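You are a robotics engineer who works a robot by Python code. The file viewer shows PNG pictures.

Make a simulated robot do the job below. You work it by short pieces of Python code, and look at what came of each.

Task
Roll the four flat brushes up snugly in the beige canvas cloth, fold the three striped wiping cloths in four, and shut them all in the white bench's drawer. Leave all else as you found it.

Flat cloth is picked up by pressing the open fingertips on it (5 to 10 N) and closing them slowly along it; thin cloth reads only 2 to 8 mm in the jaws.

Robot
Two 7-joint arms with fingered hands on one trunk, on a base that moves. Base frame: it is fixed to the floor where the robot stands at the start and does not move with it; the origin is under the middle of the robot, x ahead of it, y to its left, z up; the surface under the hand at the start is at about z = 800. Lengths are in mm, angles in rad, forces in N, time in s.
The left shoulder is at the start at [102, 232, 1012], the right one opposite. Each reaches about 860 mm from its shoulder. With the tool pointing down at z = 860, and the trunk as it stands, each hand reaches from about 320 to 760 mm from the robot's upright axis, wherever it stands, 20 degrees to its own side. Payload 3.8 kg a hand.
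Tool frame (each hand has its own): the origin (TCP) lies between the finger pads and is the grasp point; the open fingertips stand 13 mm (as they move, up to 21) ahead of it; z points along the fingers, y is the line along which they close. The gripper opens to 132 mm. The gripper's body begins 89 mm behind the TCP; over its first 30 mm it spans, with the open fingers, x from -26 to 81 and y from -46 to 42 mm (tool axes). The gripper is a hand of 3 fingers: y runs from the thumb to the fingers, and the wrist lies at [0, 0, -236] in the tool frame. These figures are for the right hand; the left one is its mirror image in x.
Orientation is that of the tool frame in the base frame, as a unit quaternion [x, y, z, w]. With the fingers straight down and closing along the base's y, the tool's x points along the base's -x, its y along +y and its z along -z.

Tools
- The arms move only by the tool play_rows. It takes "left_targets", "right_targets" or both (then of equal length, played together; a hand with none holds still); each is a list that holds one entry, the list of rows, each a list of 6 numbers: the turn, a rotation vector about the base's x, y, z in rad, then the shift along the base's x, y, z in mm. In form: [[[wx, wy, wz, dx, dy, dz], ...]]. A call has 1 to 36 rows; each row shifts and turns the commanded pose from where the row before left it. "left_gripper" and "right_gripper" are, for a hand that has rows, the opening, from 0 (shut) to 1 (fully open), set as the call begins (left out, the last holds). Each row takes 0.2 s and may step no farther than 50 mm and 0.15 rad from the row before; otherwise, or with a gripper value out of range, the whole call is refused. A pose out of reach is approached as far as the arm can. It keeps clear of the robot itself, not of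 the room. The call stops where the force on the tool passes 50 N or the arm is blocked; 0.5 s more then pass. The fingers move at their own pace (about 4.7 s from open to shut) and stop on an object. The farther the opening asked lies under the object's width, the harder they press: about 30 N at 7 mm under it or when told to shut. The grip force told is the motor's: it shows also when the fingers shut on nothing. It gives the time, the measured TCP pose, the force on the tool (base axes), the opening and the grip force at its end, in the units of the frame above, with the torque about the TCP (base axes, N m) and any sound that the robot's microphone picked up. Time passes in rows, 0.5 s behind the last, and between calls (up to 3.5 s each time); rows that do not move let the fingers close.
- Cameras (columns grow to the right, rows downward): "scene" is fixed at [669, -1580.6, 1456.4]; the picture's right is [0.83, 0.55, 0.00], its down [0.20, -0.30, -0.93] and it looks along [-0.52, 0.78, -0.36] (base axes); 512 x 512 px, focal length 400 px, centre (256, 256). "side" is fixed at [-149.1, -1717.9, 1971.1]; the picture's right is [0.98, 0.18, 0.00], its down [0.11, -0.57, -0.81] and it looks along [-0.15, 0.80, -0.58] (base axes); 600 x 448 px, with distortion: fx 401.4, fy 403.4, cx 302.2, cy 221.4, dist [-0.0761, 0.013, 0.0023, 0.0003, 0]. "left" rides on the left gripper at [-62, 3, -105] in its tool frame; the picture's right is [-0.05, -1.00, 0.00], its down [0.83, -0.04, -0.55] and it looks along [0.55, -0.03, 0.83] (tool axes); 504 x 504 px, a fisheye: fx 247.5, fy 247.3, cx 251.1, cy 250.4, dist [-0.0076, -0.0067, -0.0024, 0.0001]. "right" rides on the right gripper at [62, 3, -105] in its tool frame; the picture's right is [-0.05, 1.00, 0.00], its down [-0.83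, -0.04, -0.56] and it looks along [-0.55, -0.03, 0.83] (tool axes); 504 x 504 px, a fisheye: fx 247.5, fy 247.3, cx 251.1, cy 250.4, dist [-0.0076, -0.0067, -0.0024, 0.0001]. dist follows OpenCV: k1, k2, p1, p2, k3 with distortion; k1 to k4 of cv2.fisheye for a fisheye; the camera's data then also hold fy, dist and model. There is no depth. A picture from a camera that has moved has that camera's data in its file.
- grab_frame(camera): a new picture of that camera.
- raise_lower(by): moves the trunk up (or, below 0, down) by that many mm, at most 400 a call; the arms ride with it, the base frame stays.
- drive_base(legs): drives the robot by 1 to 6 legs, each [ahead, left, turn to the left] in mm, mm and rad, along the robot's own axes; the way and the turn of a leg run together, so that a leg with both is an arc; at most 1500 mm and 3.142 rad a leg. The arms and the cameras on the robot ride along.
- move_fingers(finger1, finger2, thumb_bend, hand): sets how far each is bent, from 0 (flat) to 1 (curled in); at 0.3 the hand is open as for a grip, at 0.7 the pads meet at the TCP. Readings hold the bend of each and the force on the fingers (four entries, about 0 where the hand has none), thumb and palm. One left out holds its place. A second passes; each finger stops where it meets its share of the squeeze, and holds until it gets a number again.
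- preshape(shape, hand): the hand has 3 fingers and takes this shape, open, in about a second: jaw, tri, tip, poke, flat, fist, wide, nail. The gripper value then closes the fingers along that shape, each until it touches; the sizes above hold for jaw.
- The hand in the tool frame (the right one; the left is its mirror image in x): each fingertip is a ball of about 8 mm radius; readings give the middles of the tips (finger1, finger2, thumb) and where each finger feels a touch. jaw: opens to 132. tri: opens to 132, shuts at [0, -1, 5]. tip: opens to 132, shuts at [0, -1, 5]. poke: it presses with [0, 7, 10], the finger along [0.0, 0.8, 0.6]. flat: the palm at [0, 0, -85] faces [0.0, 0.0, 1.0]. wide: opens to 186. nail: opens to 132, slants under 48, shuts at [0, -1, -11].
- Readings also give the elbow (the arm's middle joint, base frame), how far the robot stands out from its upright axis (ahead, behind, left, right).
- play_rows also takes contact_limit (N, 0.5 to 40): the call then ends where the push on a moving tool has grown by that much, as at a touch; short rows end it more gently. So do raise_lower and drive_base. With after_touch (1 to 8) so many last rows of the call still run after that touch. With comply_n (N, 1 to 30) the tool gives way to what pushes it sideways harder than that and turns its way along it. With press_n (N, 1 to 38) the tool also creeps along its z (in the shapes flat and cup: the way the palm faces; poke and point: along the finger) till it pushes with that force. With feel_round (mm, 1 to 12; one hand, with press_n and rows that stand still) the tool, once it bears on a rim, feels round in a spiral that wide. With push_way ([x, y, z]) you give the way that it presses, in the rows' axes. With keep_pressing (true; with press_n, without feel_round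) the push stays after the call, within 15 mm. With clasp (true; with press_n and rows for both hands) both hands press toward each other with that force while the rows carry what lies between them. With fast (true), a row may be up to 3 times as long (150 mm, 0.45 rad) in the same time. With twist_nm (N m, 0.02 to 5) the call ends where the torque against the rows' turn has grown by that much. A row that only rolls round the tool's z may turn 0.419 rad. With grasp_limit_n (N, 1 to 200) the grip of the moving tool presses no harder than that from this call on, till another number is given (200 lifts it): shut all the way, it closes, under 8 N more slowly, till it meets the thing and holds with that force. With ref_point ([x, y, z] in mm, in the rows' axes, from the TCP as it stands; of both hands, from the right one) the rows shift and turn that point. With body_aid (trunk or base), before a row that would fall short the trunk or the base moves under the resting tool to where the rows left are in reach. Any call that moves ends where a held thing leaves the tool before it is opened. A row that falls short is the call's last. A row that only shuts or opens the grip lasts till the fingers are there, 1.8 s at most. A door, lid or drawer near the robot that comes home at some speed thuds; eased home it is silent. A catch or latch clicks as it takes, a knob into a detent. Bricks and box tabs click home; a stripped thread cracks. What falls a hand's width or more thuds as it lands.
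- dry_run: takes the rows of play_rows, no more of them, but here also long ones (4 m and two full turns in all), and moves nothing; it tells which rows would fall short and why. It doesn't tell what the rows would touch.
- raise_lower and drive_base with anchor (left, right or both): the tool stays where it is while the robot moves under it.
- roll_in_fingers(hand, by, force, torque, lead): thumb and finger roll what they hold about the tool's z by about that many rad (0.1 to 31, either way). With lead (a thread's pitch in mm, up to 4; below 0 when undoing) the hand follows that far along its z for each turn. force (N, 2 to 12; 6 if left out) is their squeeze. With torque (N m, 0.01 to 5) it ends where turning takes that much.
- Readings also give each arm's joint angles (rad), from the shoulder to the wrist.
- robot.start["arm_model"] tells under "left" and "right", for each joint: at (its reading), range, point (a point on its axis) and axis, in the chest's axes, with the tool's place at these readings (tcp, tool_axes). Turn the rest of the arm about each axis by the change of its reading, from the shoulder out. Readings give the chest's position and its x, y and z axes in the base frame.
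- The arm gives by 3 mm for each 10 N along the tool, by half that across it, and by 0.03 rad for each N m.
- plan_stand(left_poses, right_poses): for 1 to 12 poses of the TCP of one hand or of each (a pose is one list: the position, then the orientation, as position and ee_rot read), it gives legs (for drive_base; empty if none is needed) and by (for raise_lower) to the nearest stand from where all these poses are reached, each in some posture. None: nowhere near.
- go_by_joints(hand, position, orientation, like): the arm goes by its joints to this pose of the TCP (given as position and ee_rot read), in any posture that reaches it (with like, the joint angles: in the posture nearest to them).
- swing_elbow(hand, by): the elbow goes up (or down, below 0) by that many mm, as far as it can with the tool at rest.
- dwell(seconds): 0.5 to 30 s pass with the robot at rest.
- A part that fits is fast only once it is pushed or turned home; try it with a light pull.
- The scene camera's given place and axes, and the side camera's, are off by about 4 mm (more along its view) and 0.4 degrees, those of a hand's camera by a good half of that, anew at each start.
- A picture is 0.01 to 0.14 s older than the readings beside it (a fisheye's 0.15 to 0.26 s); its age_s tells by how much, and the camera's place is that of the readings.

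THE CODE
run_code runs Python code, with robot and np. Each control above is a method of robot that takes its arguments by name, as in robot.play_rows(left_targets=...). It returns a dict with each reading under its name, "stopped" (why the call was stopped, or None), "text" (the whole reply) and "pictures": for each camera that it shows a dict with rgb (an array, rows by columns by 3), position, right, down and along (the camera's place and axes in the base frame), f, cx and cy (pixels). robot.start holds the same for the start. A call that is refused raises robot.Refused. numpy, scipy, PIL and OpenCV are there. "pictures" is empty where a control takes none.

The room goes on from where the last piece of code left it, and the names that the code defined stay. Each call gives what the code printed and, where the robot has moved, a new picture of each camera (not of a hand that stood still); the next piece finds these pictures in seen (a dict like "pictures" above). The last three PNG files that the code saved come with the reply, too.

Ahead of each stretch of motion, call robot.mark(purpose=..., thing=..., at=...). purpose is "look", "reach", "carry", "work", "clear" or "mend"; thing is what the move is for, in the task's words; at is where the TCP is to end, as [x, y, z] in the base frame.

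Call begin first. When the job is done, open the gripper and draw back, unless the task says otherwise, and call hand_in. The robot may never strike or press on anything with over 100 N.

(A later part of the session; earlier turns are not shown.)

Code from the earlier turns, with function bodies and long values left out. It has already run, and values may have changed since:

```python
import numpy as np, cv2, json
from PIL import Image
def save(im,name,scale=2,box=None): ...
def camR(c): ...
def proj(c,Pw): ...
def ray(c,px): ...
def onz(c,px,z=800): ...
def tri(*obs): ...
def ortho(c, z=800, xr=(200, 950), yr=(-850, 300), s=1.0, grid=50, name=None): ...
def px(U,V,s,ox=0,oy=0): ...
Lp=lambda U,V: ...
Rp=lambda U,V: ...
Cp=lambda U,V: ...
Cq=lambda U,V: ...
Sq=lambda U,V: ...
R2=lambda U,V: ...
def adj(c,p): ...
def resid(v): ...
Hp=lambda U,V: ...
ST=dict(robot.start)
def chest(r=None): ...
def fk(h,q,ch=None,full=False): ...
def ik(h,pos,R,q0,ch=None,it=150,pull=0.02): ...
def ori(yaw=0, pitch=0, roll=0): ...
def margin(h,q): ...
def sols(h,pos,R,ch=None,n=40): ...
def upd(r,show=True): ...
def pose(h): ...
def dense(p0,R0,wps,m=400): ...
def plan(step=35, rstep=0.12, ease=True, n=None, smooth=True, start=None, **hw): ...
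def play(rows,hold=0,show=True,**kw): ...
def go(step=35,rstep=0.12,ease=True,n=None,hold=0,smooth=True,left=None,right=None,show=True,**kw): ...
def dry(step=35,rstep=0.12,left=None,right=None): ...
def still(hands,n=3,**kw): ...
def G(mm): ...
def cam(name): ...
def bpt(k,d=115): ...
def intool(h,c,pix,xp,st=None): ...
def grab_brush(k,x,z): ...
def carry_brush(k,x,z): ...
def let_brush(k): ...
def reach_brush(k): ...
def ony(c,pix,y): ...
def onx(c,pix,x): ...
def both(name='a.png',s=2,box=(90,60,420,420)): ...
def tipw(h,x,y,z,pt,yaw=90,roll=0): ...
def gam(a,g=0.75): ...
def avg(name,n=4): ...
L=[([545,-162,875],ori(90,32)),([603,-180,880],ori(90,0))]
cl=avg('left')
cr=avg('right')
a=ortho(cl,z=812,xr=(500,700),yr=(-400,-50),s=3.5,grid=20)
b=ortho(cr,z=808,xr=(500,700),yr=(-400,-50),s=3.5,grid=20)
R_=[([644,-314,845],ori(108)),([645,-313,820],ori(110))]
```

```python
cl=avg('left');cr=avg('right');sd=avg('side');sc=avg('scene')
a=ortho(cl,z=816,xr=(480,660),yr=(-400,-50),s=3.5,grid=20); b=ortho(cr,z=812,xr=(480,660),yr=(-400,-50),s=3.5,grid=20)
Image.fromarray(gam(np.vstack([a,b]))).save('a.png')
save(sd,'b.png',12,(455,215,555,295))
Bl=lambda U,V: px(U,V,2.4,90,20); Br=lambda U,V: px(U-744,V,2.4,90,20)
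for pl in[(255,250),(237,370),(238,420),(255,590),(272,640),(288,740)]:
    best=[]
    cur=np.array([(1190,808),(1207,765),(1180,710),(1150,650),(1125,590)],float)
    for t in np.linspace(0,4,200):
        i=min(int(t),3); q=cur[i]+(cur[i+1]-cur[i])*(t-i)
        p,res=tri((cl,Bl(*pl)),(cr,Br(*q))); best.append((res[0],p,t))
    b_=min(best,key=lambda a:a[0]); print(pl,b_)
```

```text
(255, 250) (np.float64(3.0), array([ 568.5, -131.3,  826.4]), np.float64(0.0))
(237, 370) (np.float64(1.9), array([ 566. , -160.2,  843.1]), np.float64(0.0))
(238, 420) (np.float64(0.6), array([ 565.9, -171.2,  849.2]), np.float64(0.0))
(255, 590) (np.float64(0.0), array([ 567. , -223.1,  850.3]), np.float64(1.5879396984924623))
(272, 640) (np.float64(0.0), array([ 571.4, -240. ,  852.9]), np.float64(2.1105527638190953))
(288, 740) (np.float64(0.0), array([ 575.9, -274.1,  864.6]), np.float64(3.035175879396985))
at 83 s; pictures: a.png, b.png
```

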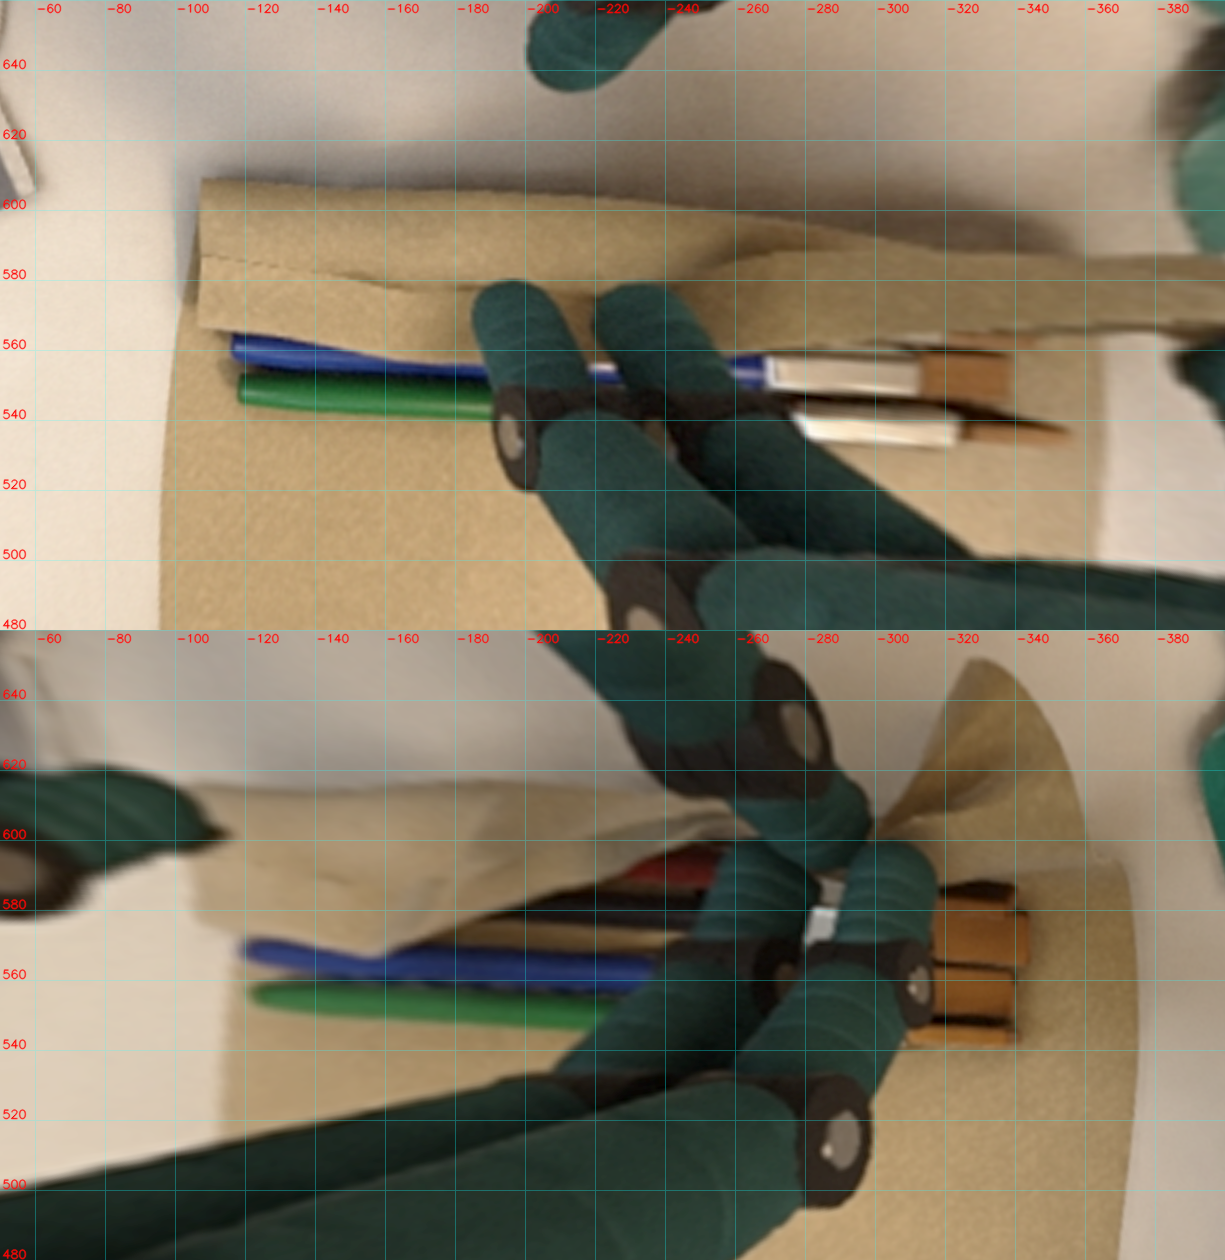

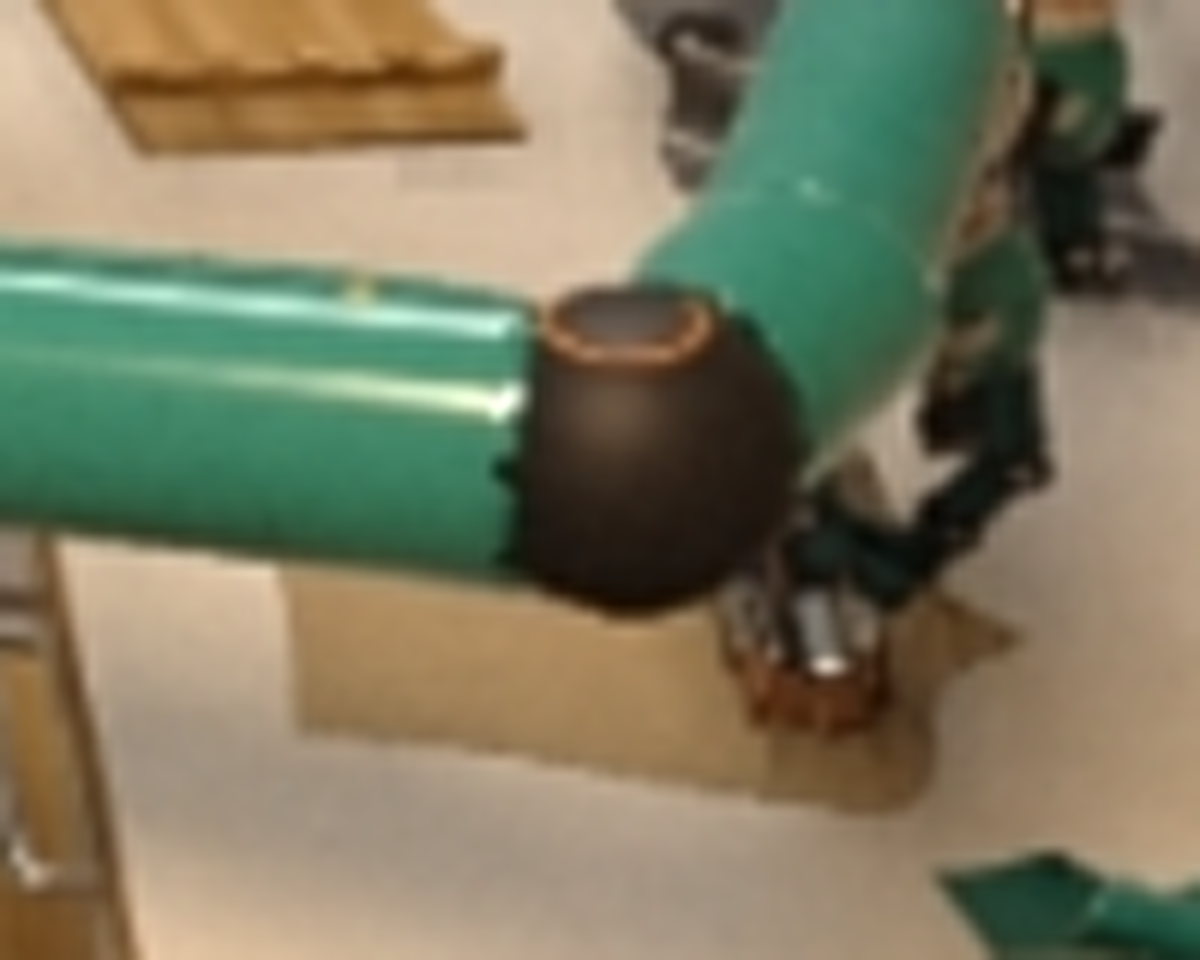

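```python
robot.mark(purpose='reach',thing='beige canvas cloth',at=[579,-180,853])
L=[tipw('left',560,-190,882,30),tipw('left',548,-194,858,50),tipw('left',560,-192,851,50),tipw('left',583,-182,851,50)]
go(left=L,step=14,rstep=0.12,left_gripper=G(24))
both('a.png',box=(90,20,400,420),s=2.4)
save(avg('scene'),'c.png',12,(425,265,505,345))
```

```text
t=85.7 stop=None
 l p=[579.5, -181.1, 854.2] F=[-0.1, -0.2, 0.1] open=24.1 g=0.0
 r p=[575.3, -320.5, 876.4] F=[-0.2, 0.5, 0.0] open=0.0 g=25.1
at 86 s; pictures: scene, left, side, a.png, c.png
```

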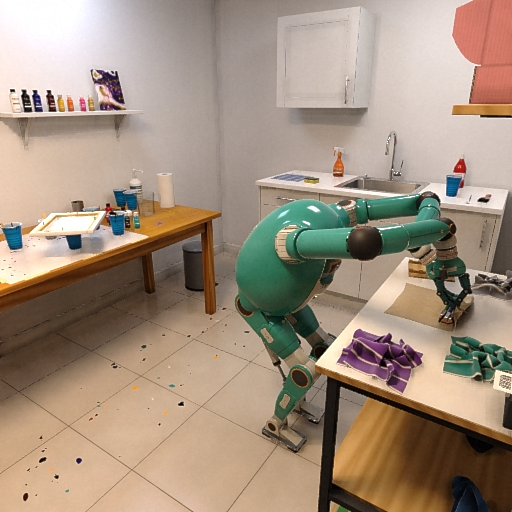

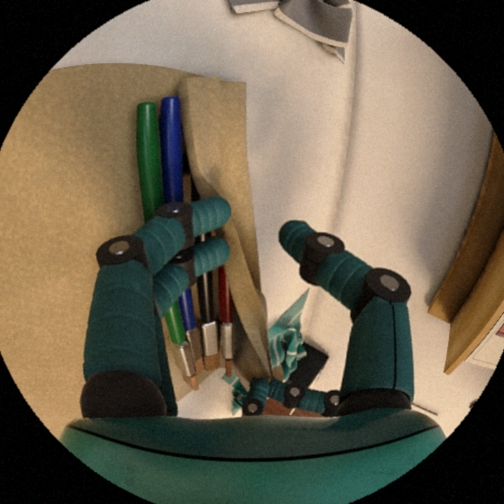

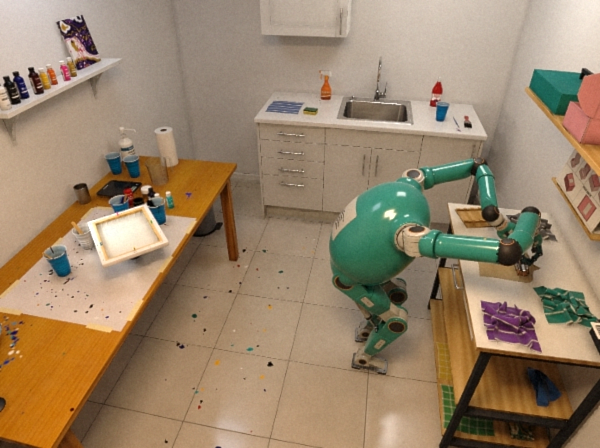

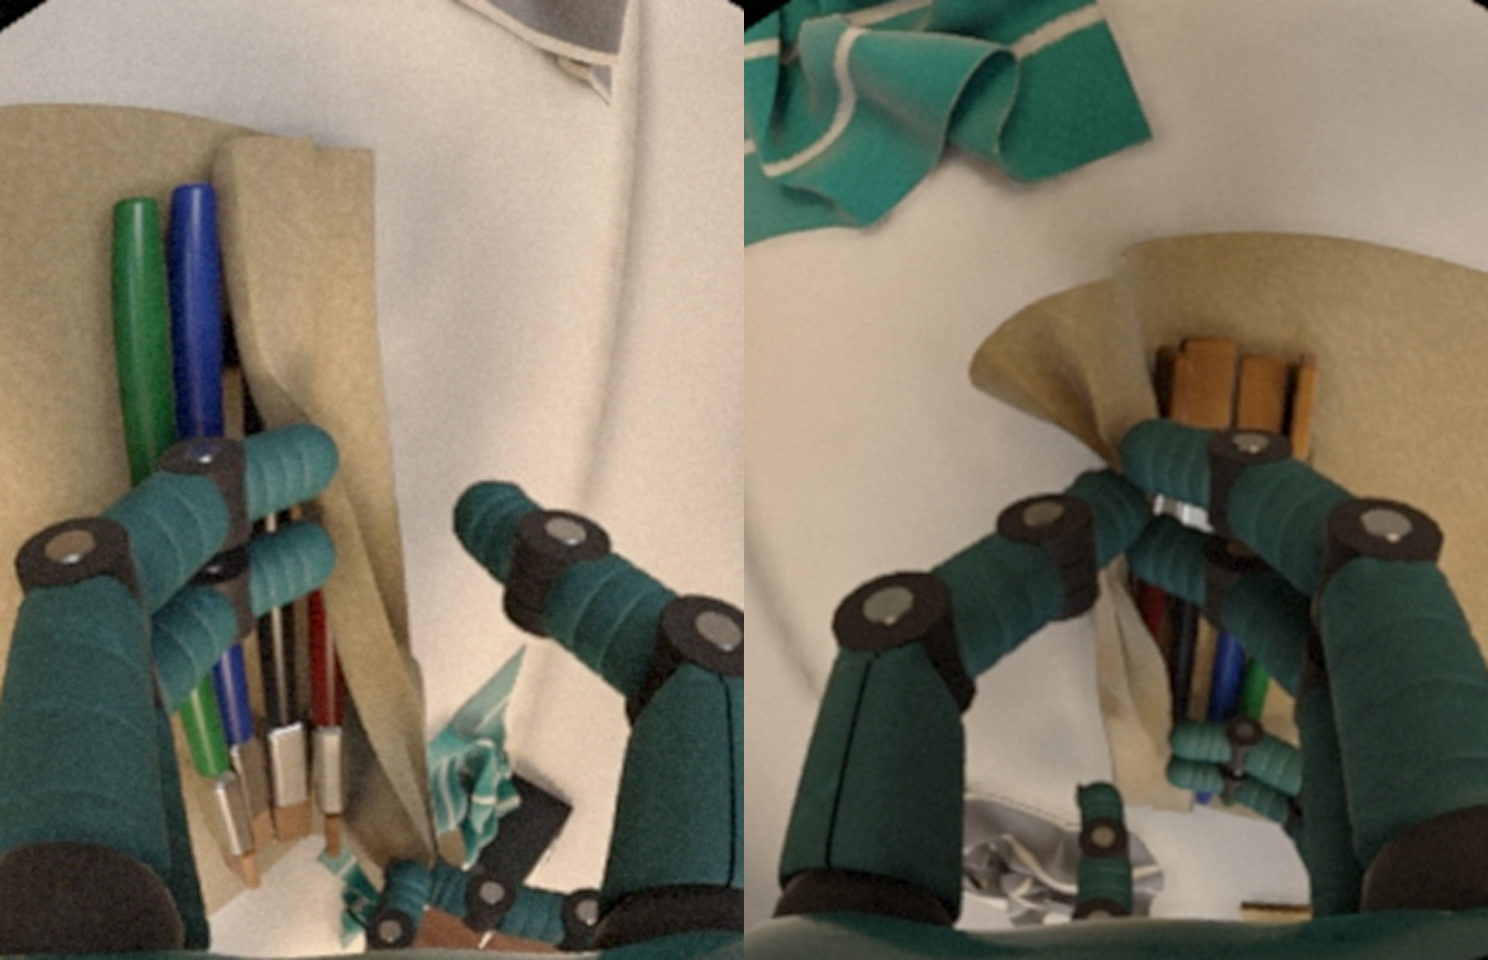

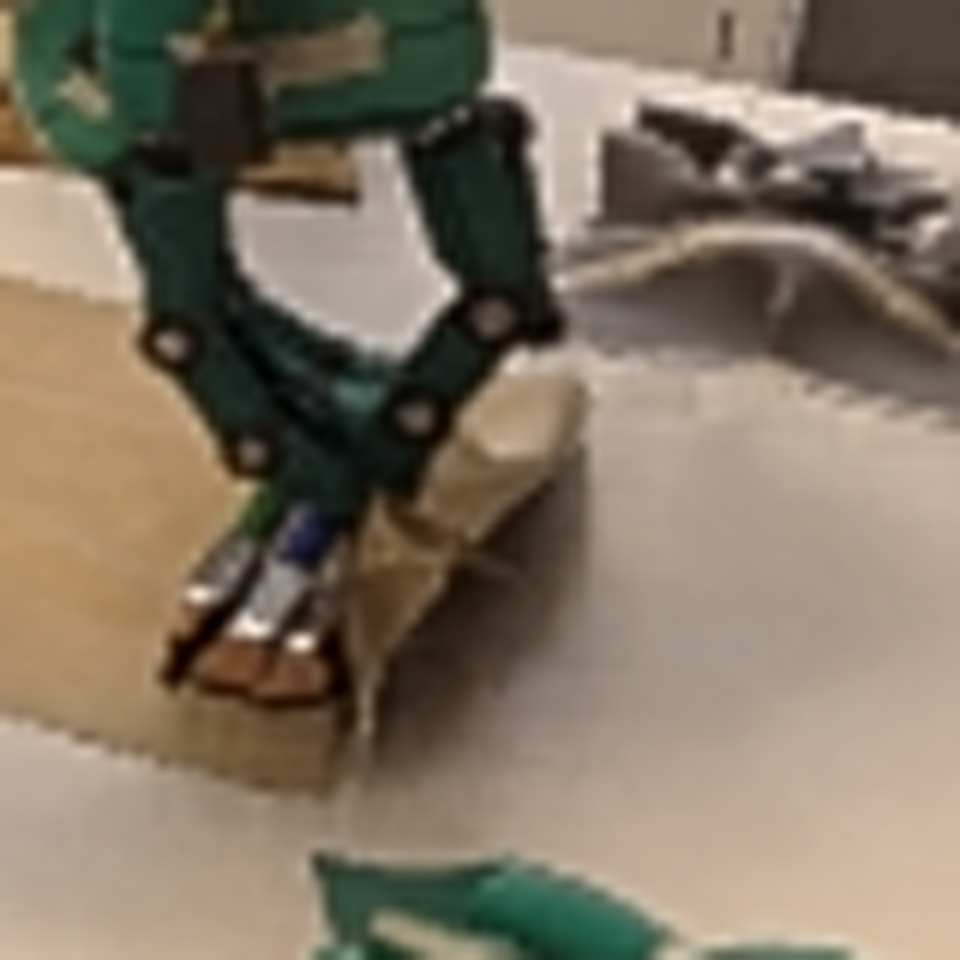

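```python
robot.mark(purpose='mend',thing='beige canvas cloth',at=[591,-168,834])
L=[tipw('left',585,-174,846,28),tipw('left',591,-168,829.5,4)]
go(left=L,step=10,rstep=0.12,left_gripper=G(34))
both('a.png',box=(90,20,400,420),s=2.4)
```

```text
t=87.9 stop=None
 l p=[589.9, -168.8, 834.7] F=[-0.4, 0.1, 0.2] open=32.6 g=0.0
 r p=[575.3, -320.5, 876.4] F=[-0.1, 0.5, -0.1] open=0.0 g=25.3
at 88 s; pictures: scene, left, side, a.png
```

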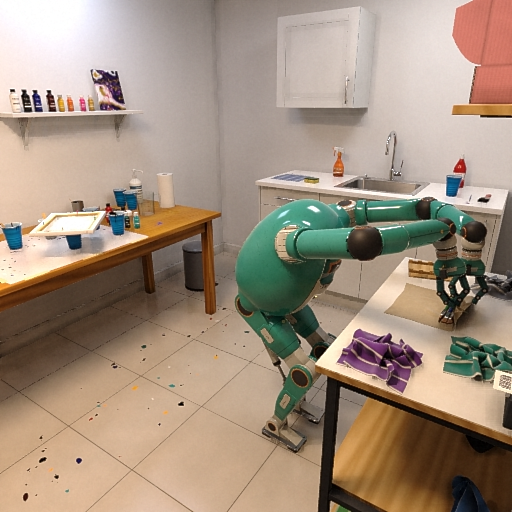

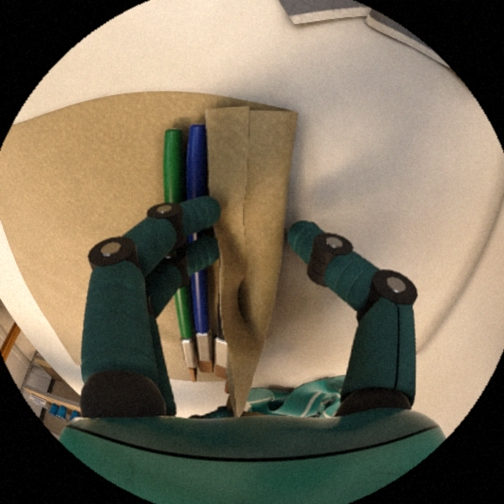

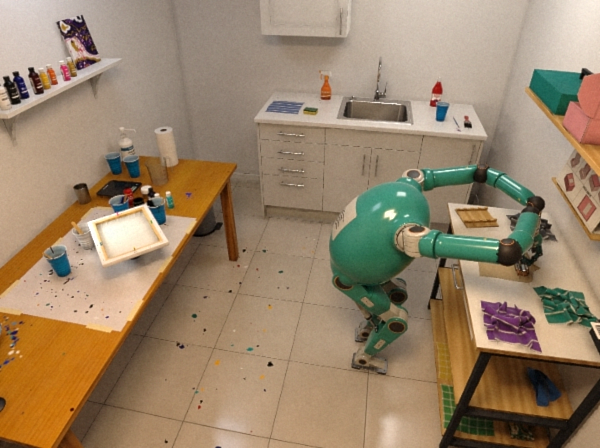

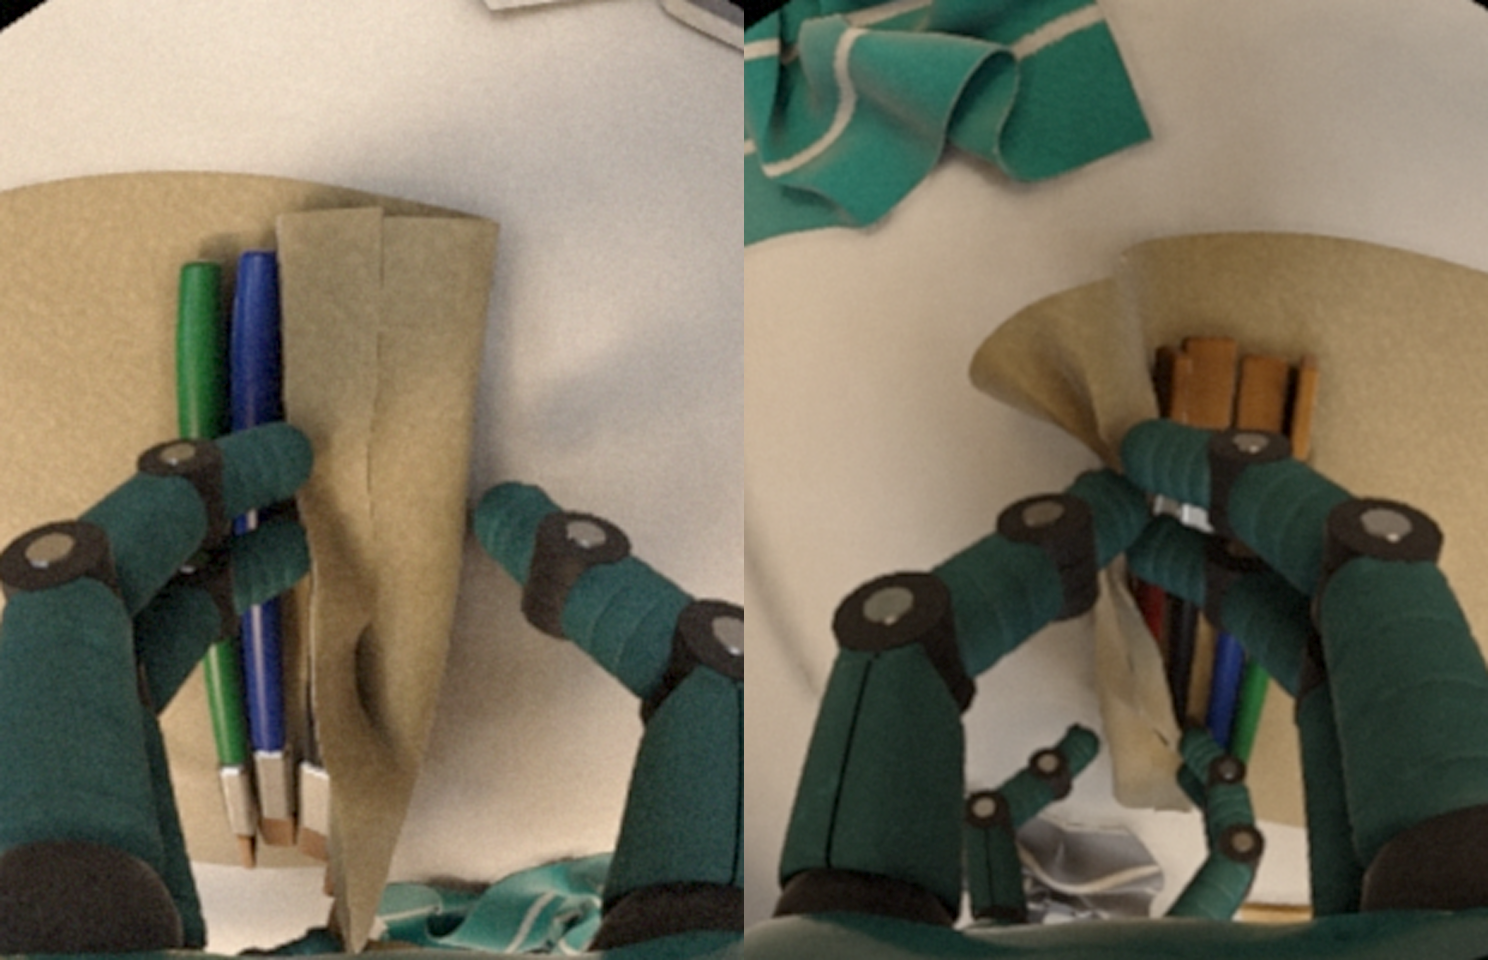

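```python
rows=np.zeros((7,6)); rows[0,5]=-1.5
play({'left':rows},left_gripper=0,grasp_limit_n=20)
print(ST['left_fingertips'],ST['left_finger forces'])
both('a.png',box=(90,20,400,420),s=2.4)
```

```text
t=89.8 stop=None
 l p=[591.0, -168.4, 834.0] F=[0.0, 0.0, 2.2] open=0.0 g=20.2
 r p=[575.2, -320.6, 876.3] F=[-0.2, 0.6, -0.2] open=0.0 g=25.3
[[-12.5, 4.1, 6.2], [12.5, 8.9, 4.5], [0.0, -7.2, 5.4]] [0.0, 0.0, 0.0, 0.0, 0.0, 0.0]
at 90 s; pictures: scene, left, side, a.png
```

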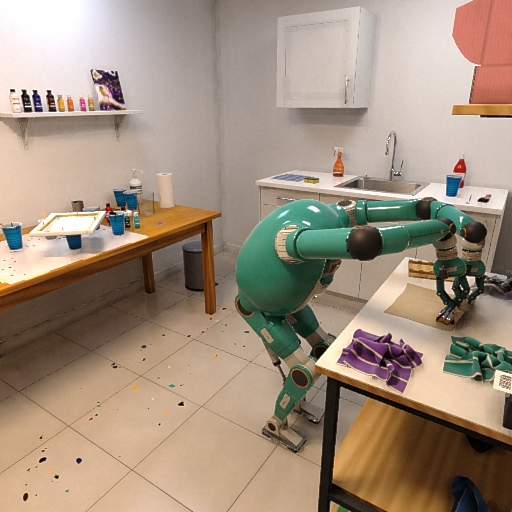

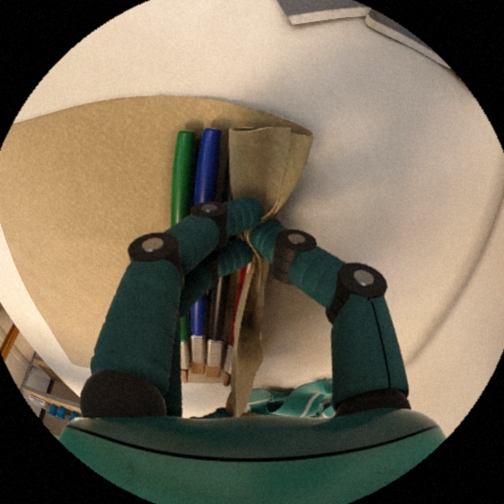

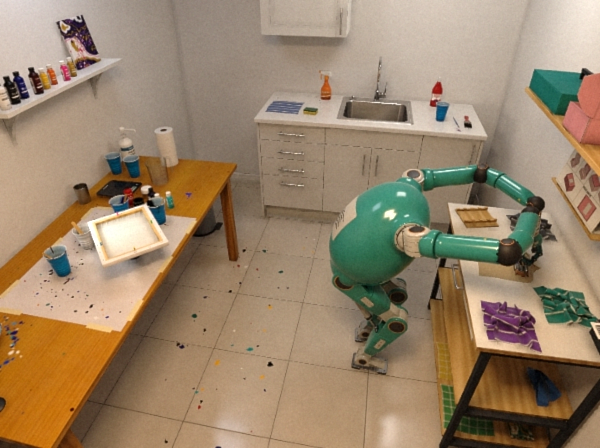

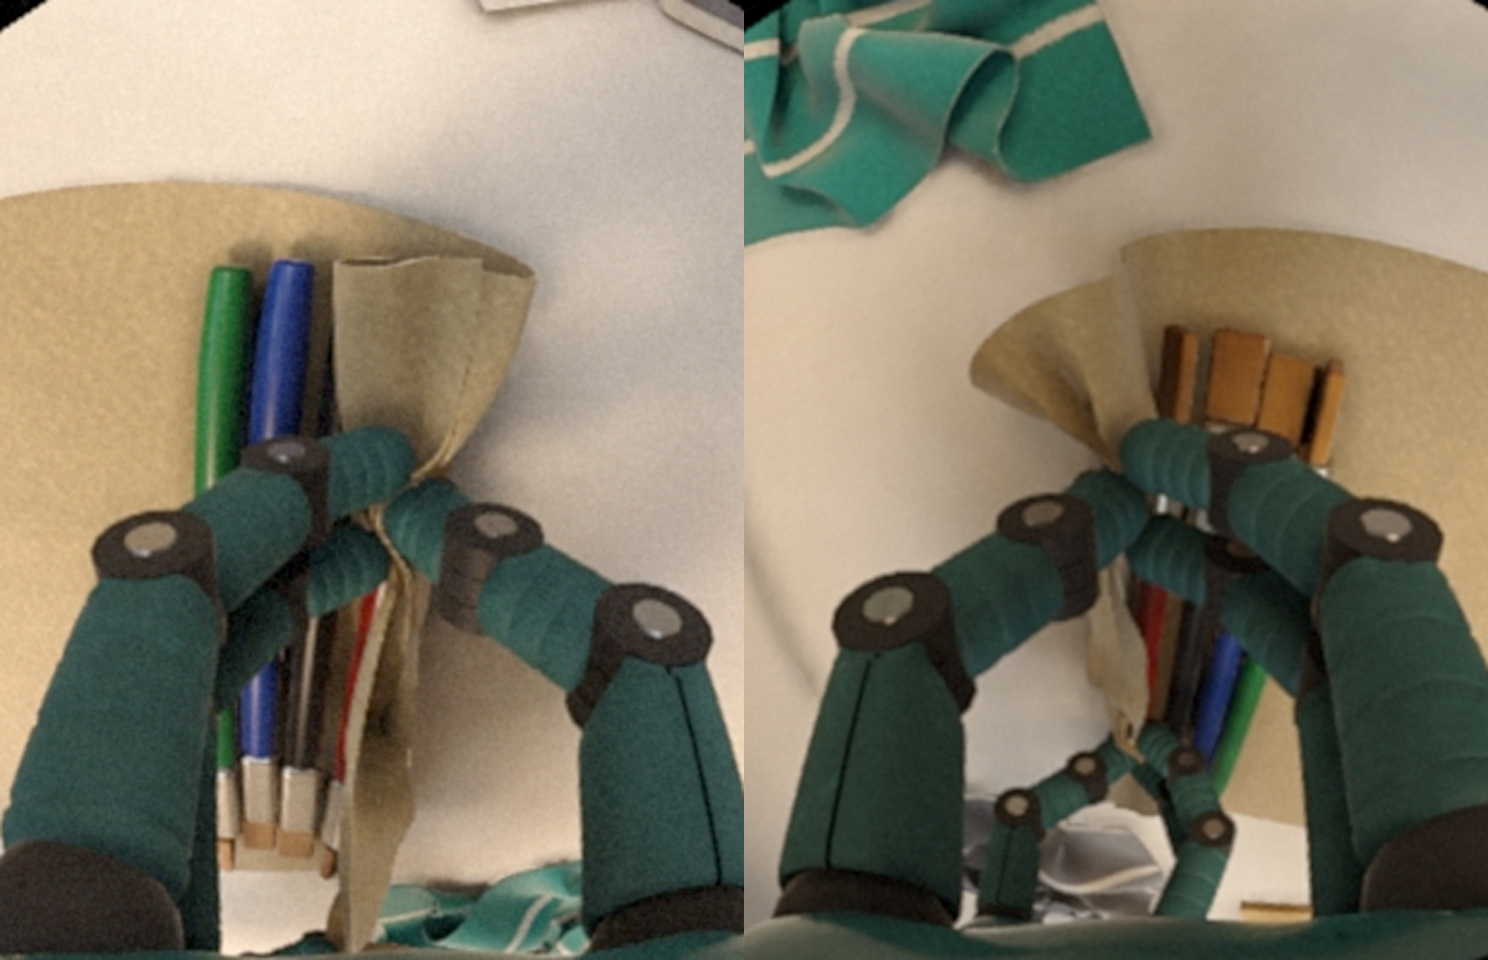

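```python
cl=avg('left');cr=avg('right');sd=avg('side');sc=avg('scene')
a=ortho(cl,z=814,xr=(330,660),yr=(-400,-50),s=2,grid=20); b=ortho(cr,z=810,xr=(330,660),yr=(-400,-50),s=2,grid=20)
c=ortho(sc,z=805,xr=(330,660),yr=(-400,-50),s=2,grid=20); d=ortho(sd,z=805,xr=(330,660),yr=(-400,-50),s=2,grid=20)
Image.fromarray(gam(np.vstack([np.hstack([a,b]),np.hstack([c,d])]))).save('a.png')
```

```text
at 90 s; pictures: a.png
```

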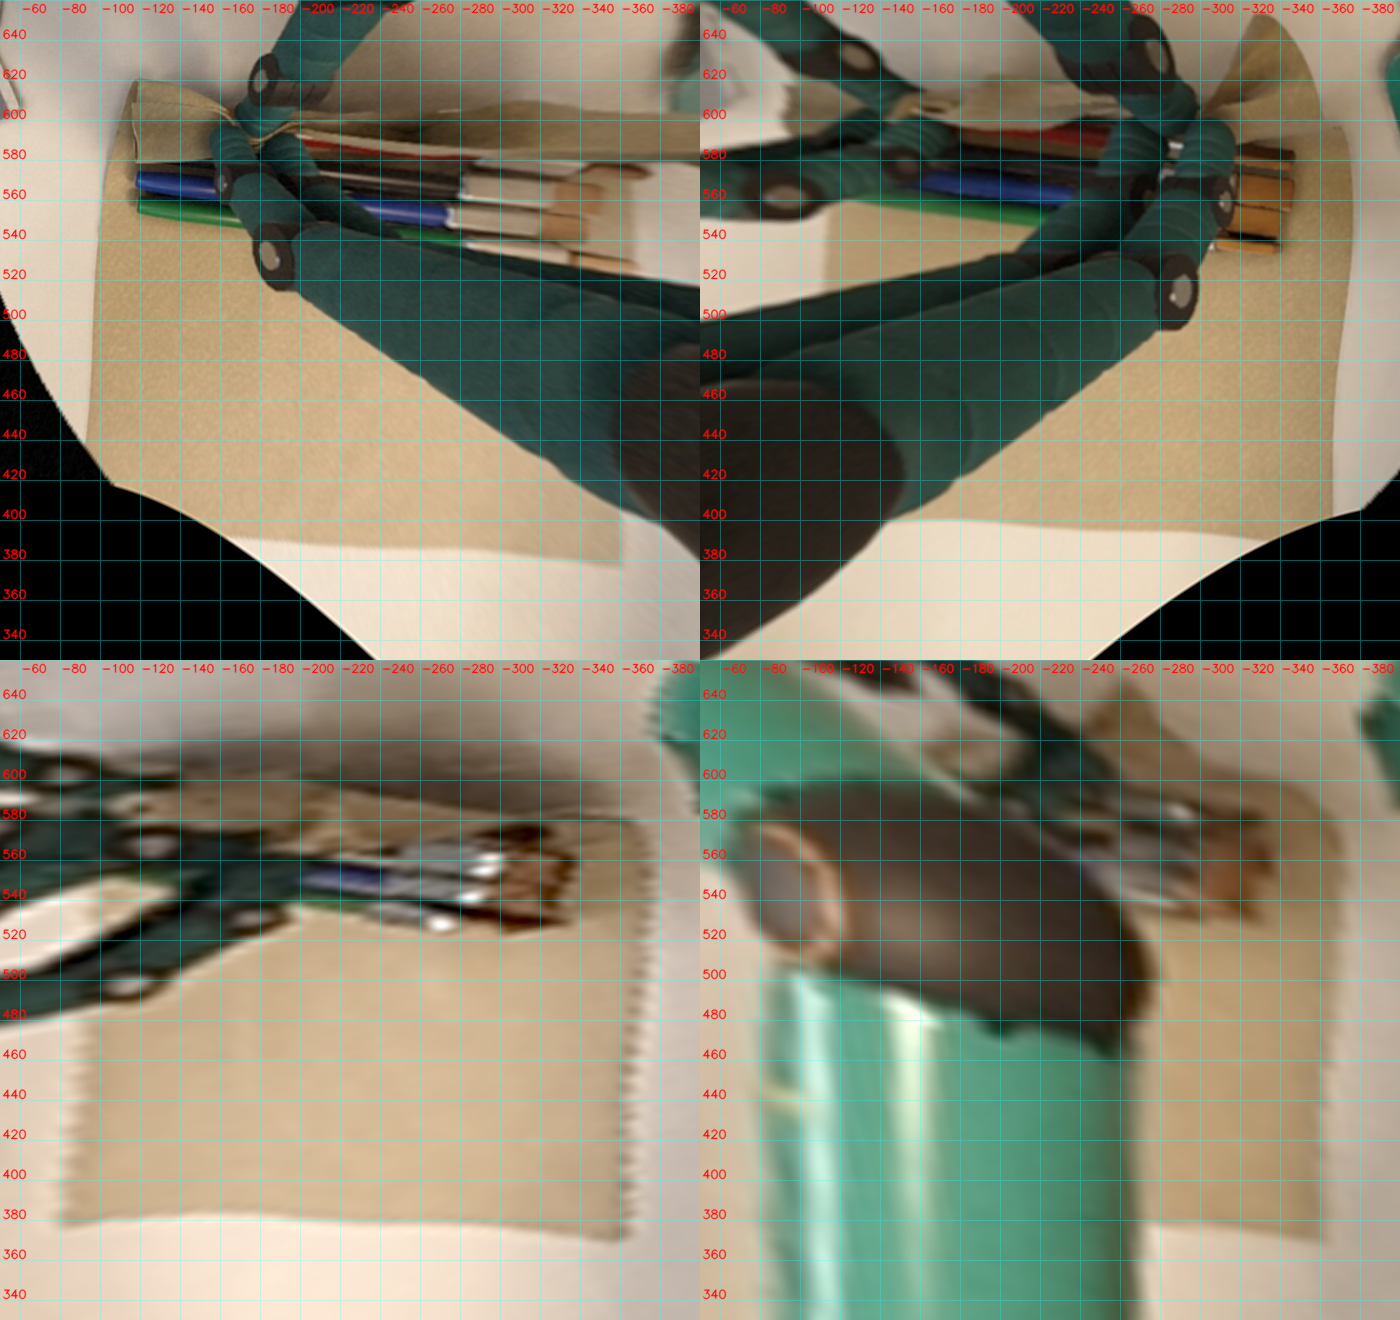

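```python
print(pose('left')[0],pose('right')[0])
L=[tipw('left',x,-168,z,pt) for x,z,pt in[(580,845,16),(556,850,34),(528,841,48),(513,829,50)]]
R_=[tipw('right',x,-319,z,pt) for x,z,pt in[(562,874,26),(540,866,38),(516,848,48),(501,829,50)]]
dry(left=L,right=R_,step=9,rstep=0.1)
robot.mark(purpose='work',thing='beige canvas cloth',at=L[-1][0].tolist())
go(left=L,right=R_,step=9,rstep=0.1)
both('a.png',box=(60,20,420,420),s=2.1)
save(avg('scene'),'b.png',12,(410,265,500,345))
```

```text
[ 591.  -168.4  834. ] [ 575.2 -320.6  876.3]
14 rows: every row is in reach
left fingertips at the last pose, as now bent (base frame): [[510.0, -156.0, 824.0], [507.0, -180.0, 823.0], [515.0, -168.0, 833.0]]
right fingertips at the last pose, as now bent (base frame): [[498.0, -331.0, 820.0], [498.0, -307.0, 821.0], [504.0, -319.0, 829.0]]
t=93.2 stop=None
 l p=[508.8, -168.5, 831.0] F=[0.4, 0.2, 0.2] open=0.0 g=20.1
 r p=[496.8, -319.3, 828.5] F=[-0.1, 0.4, 0.3] open=0.0 g=25.2
at 94 s; pictures: scene, right, left, side, a.png, b.png
```

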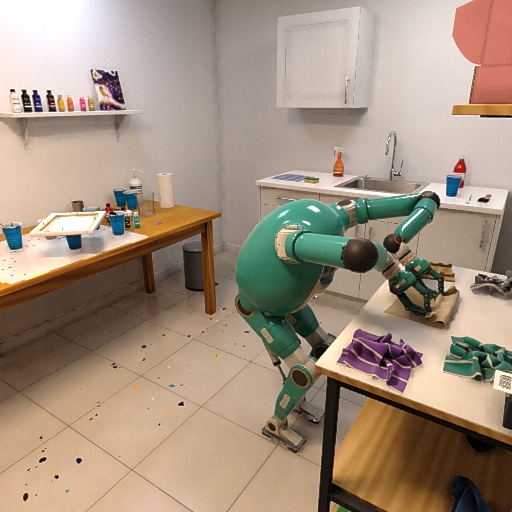

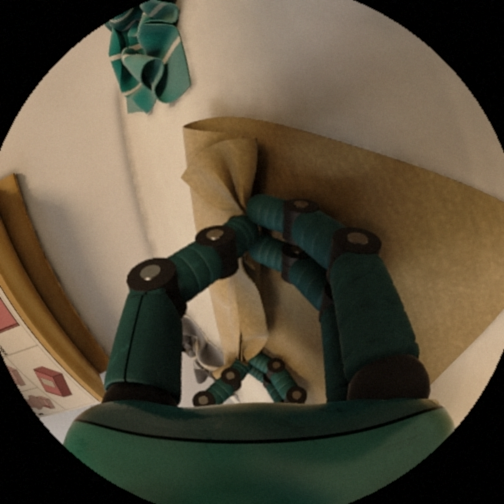

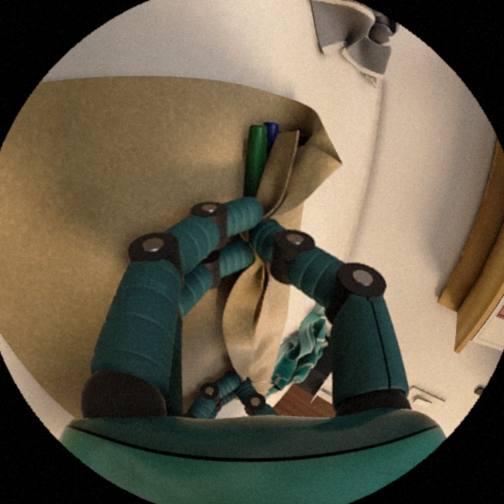

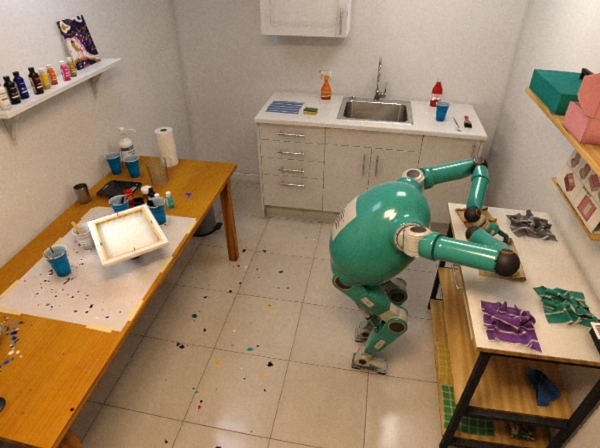

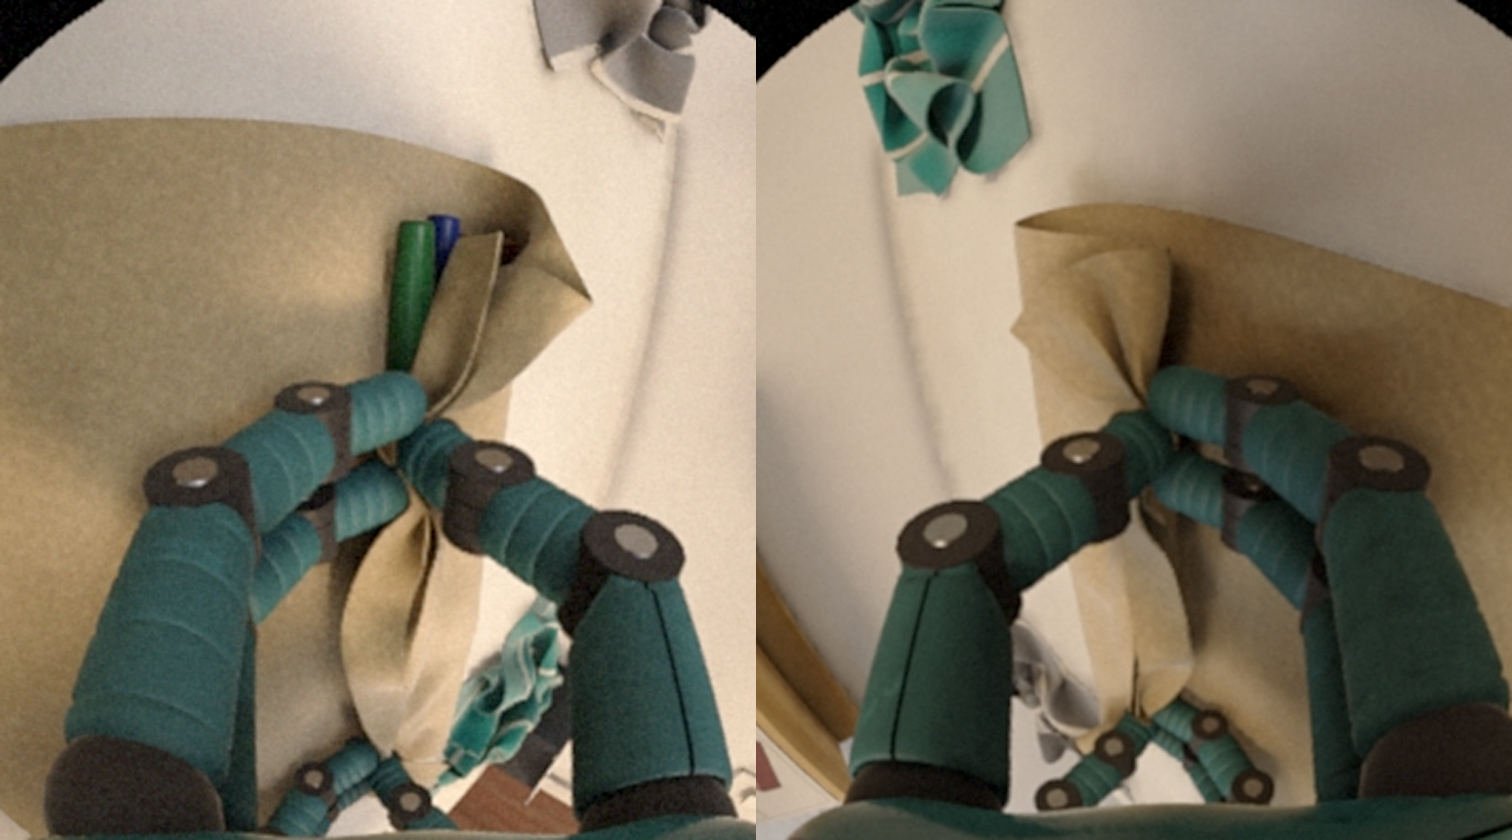

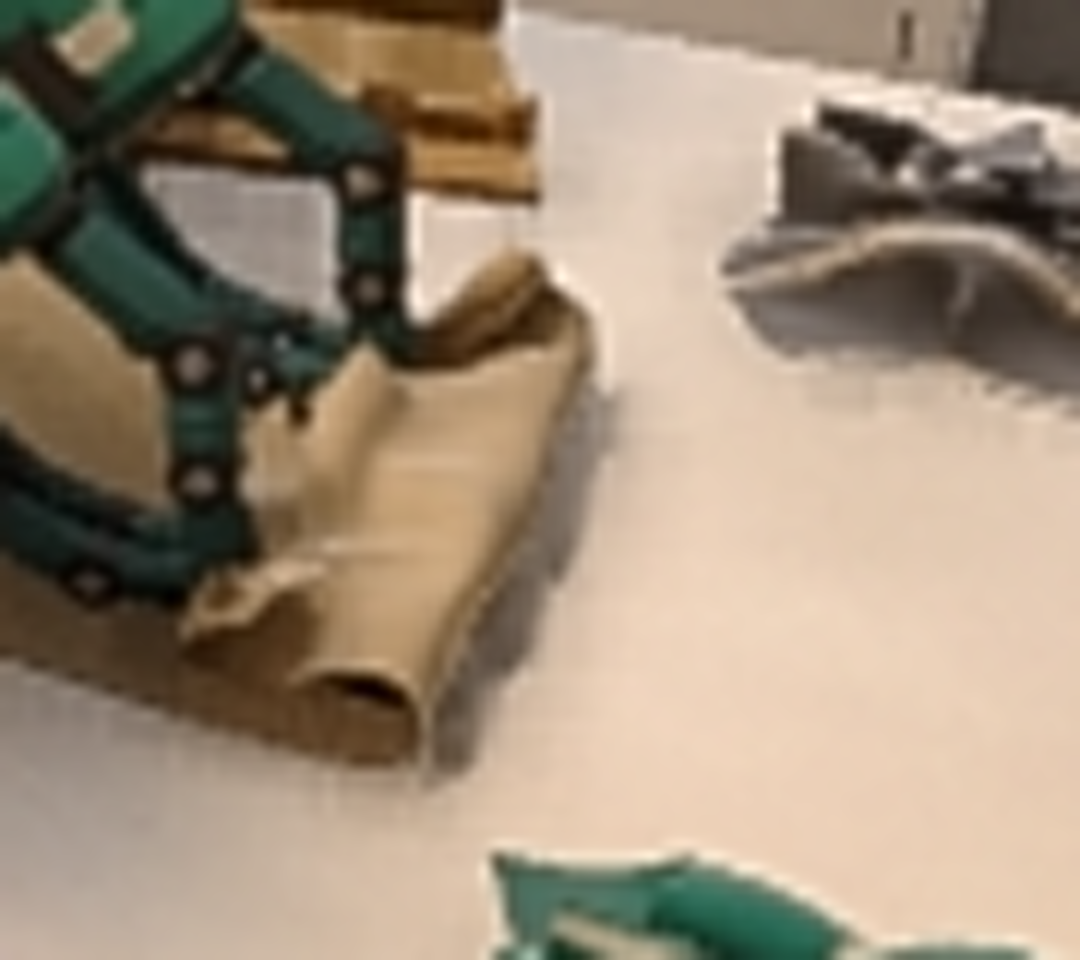

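```python
cl=avg('left');cr=avg('right');sd=avg('side');sc=avg('scene')
a=ortho(cl,z=815,xr=(440,640),yr=(-400,-50),s=3.5,grid=20); b=ortho(cr,z=812,xr=(440,640),yr=(-400,-50),s=3.5,grid=20)
Image.fromarray(gam(np.vstack([a,b]))).save('a.png')
save(gam(cl['rgb']),'b.png',6,(200,90,360,260))
Sc=lambda U,V: px(U,V,12,410,265)
print(onz(sc,Sc(385,768),805),ony(sc,Sc(420,720),-365),ony(sc,Sc(370,677),-362),ony(sc,Sc(185,635),-360))
print(ST['left_elbow'],ST['left_joint angles'],ST['right_joint angles'])
```

```text
[ 554.41037859 -372.96105356  805.        ] [ 559.57218527 -365.          816.83598994] [ 546.05242081 -362.          823.6665112 ] [ 500.69787336 -360.          820.88975281]
[373.1, 110.1, 1079.9] [2.285, 0.895, -1.663, 2.267, -2.356, 1.552, 1.995] [2.241, 1.073, -1.676, 2.407, 0.714, -1.525, -1.18]
at 94 s; pictures: a.png, b.png
```

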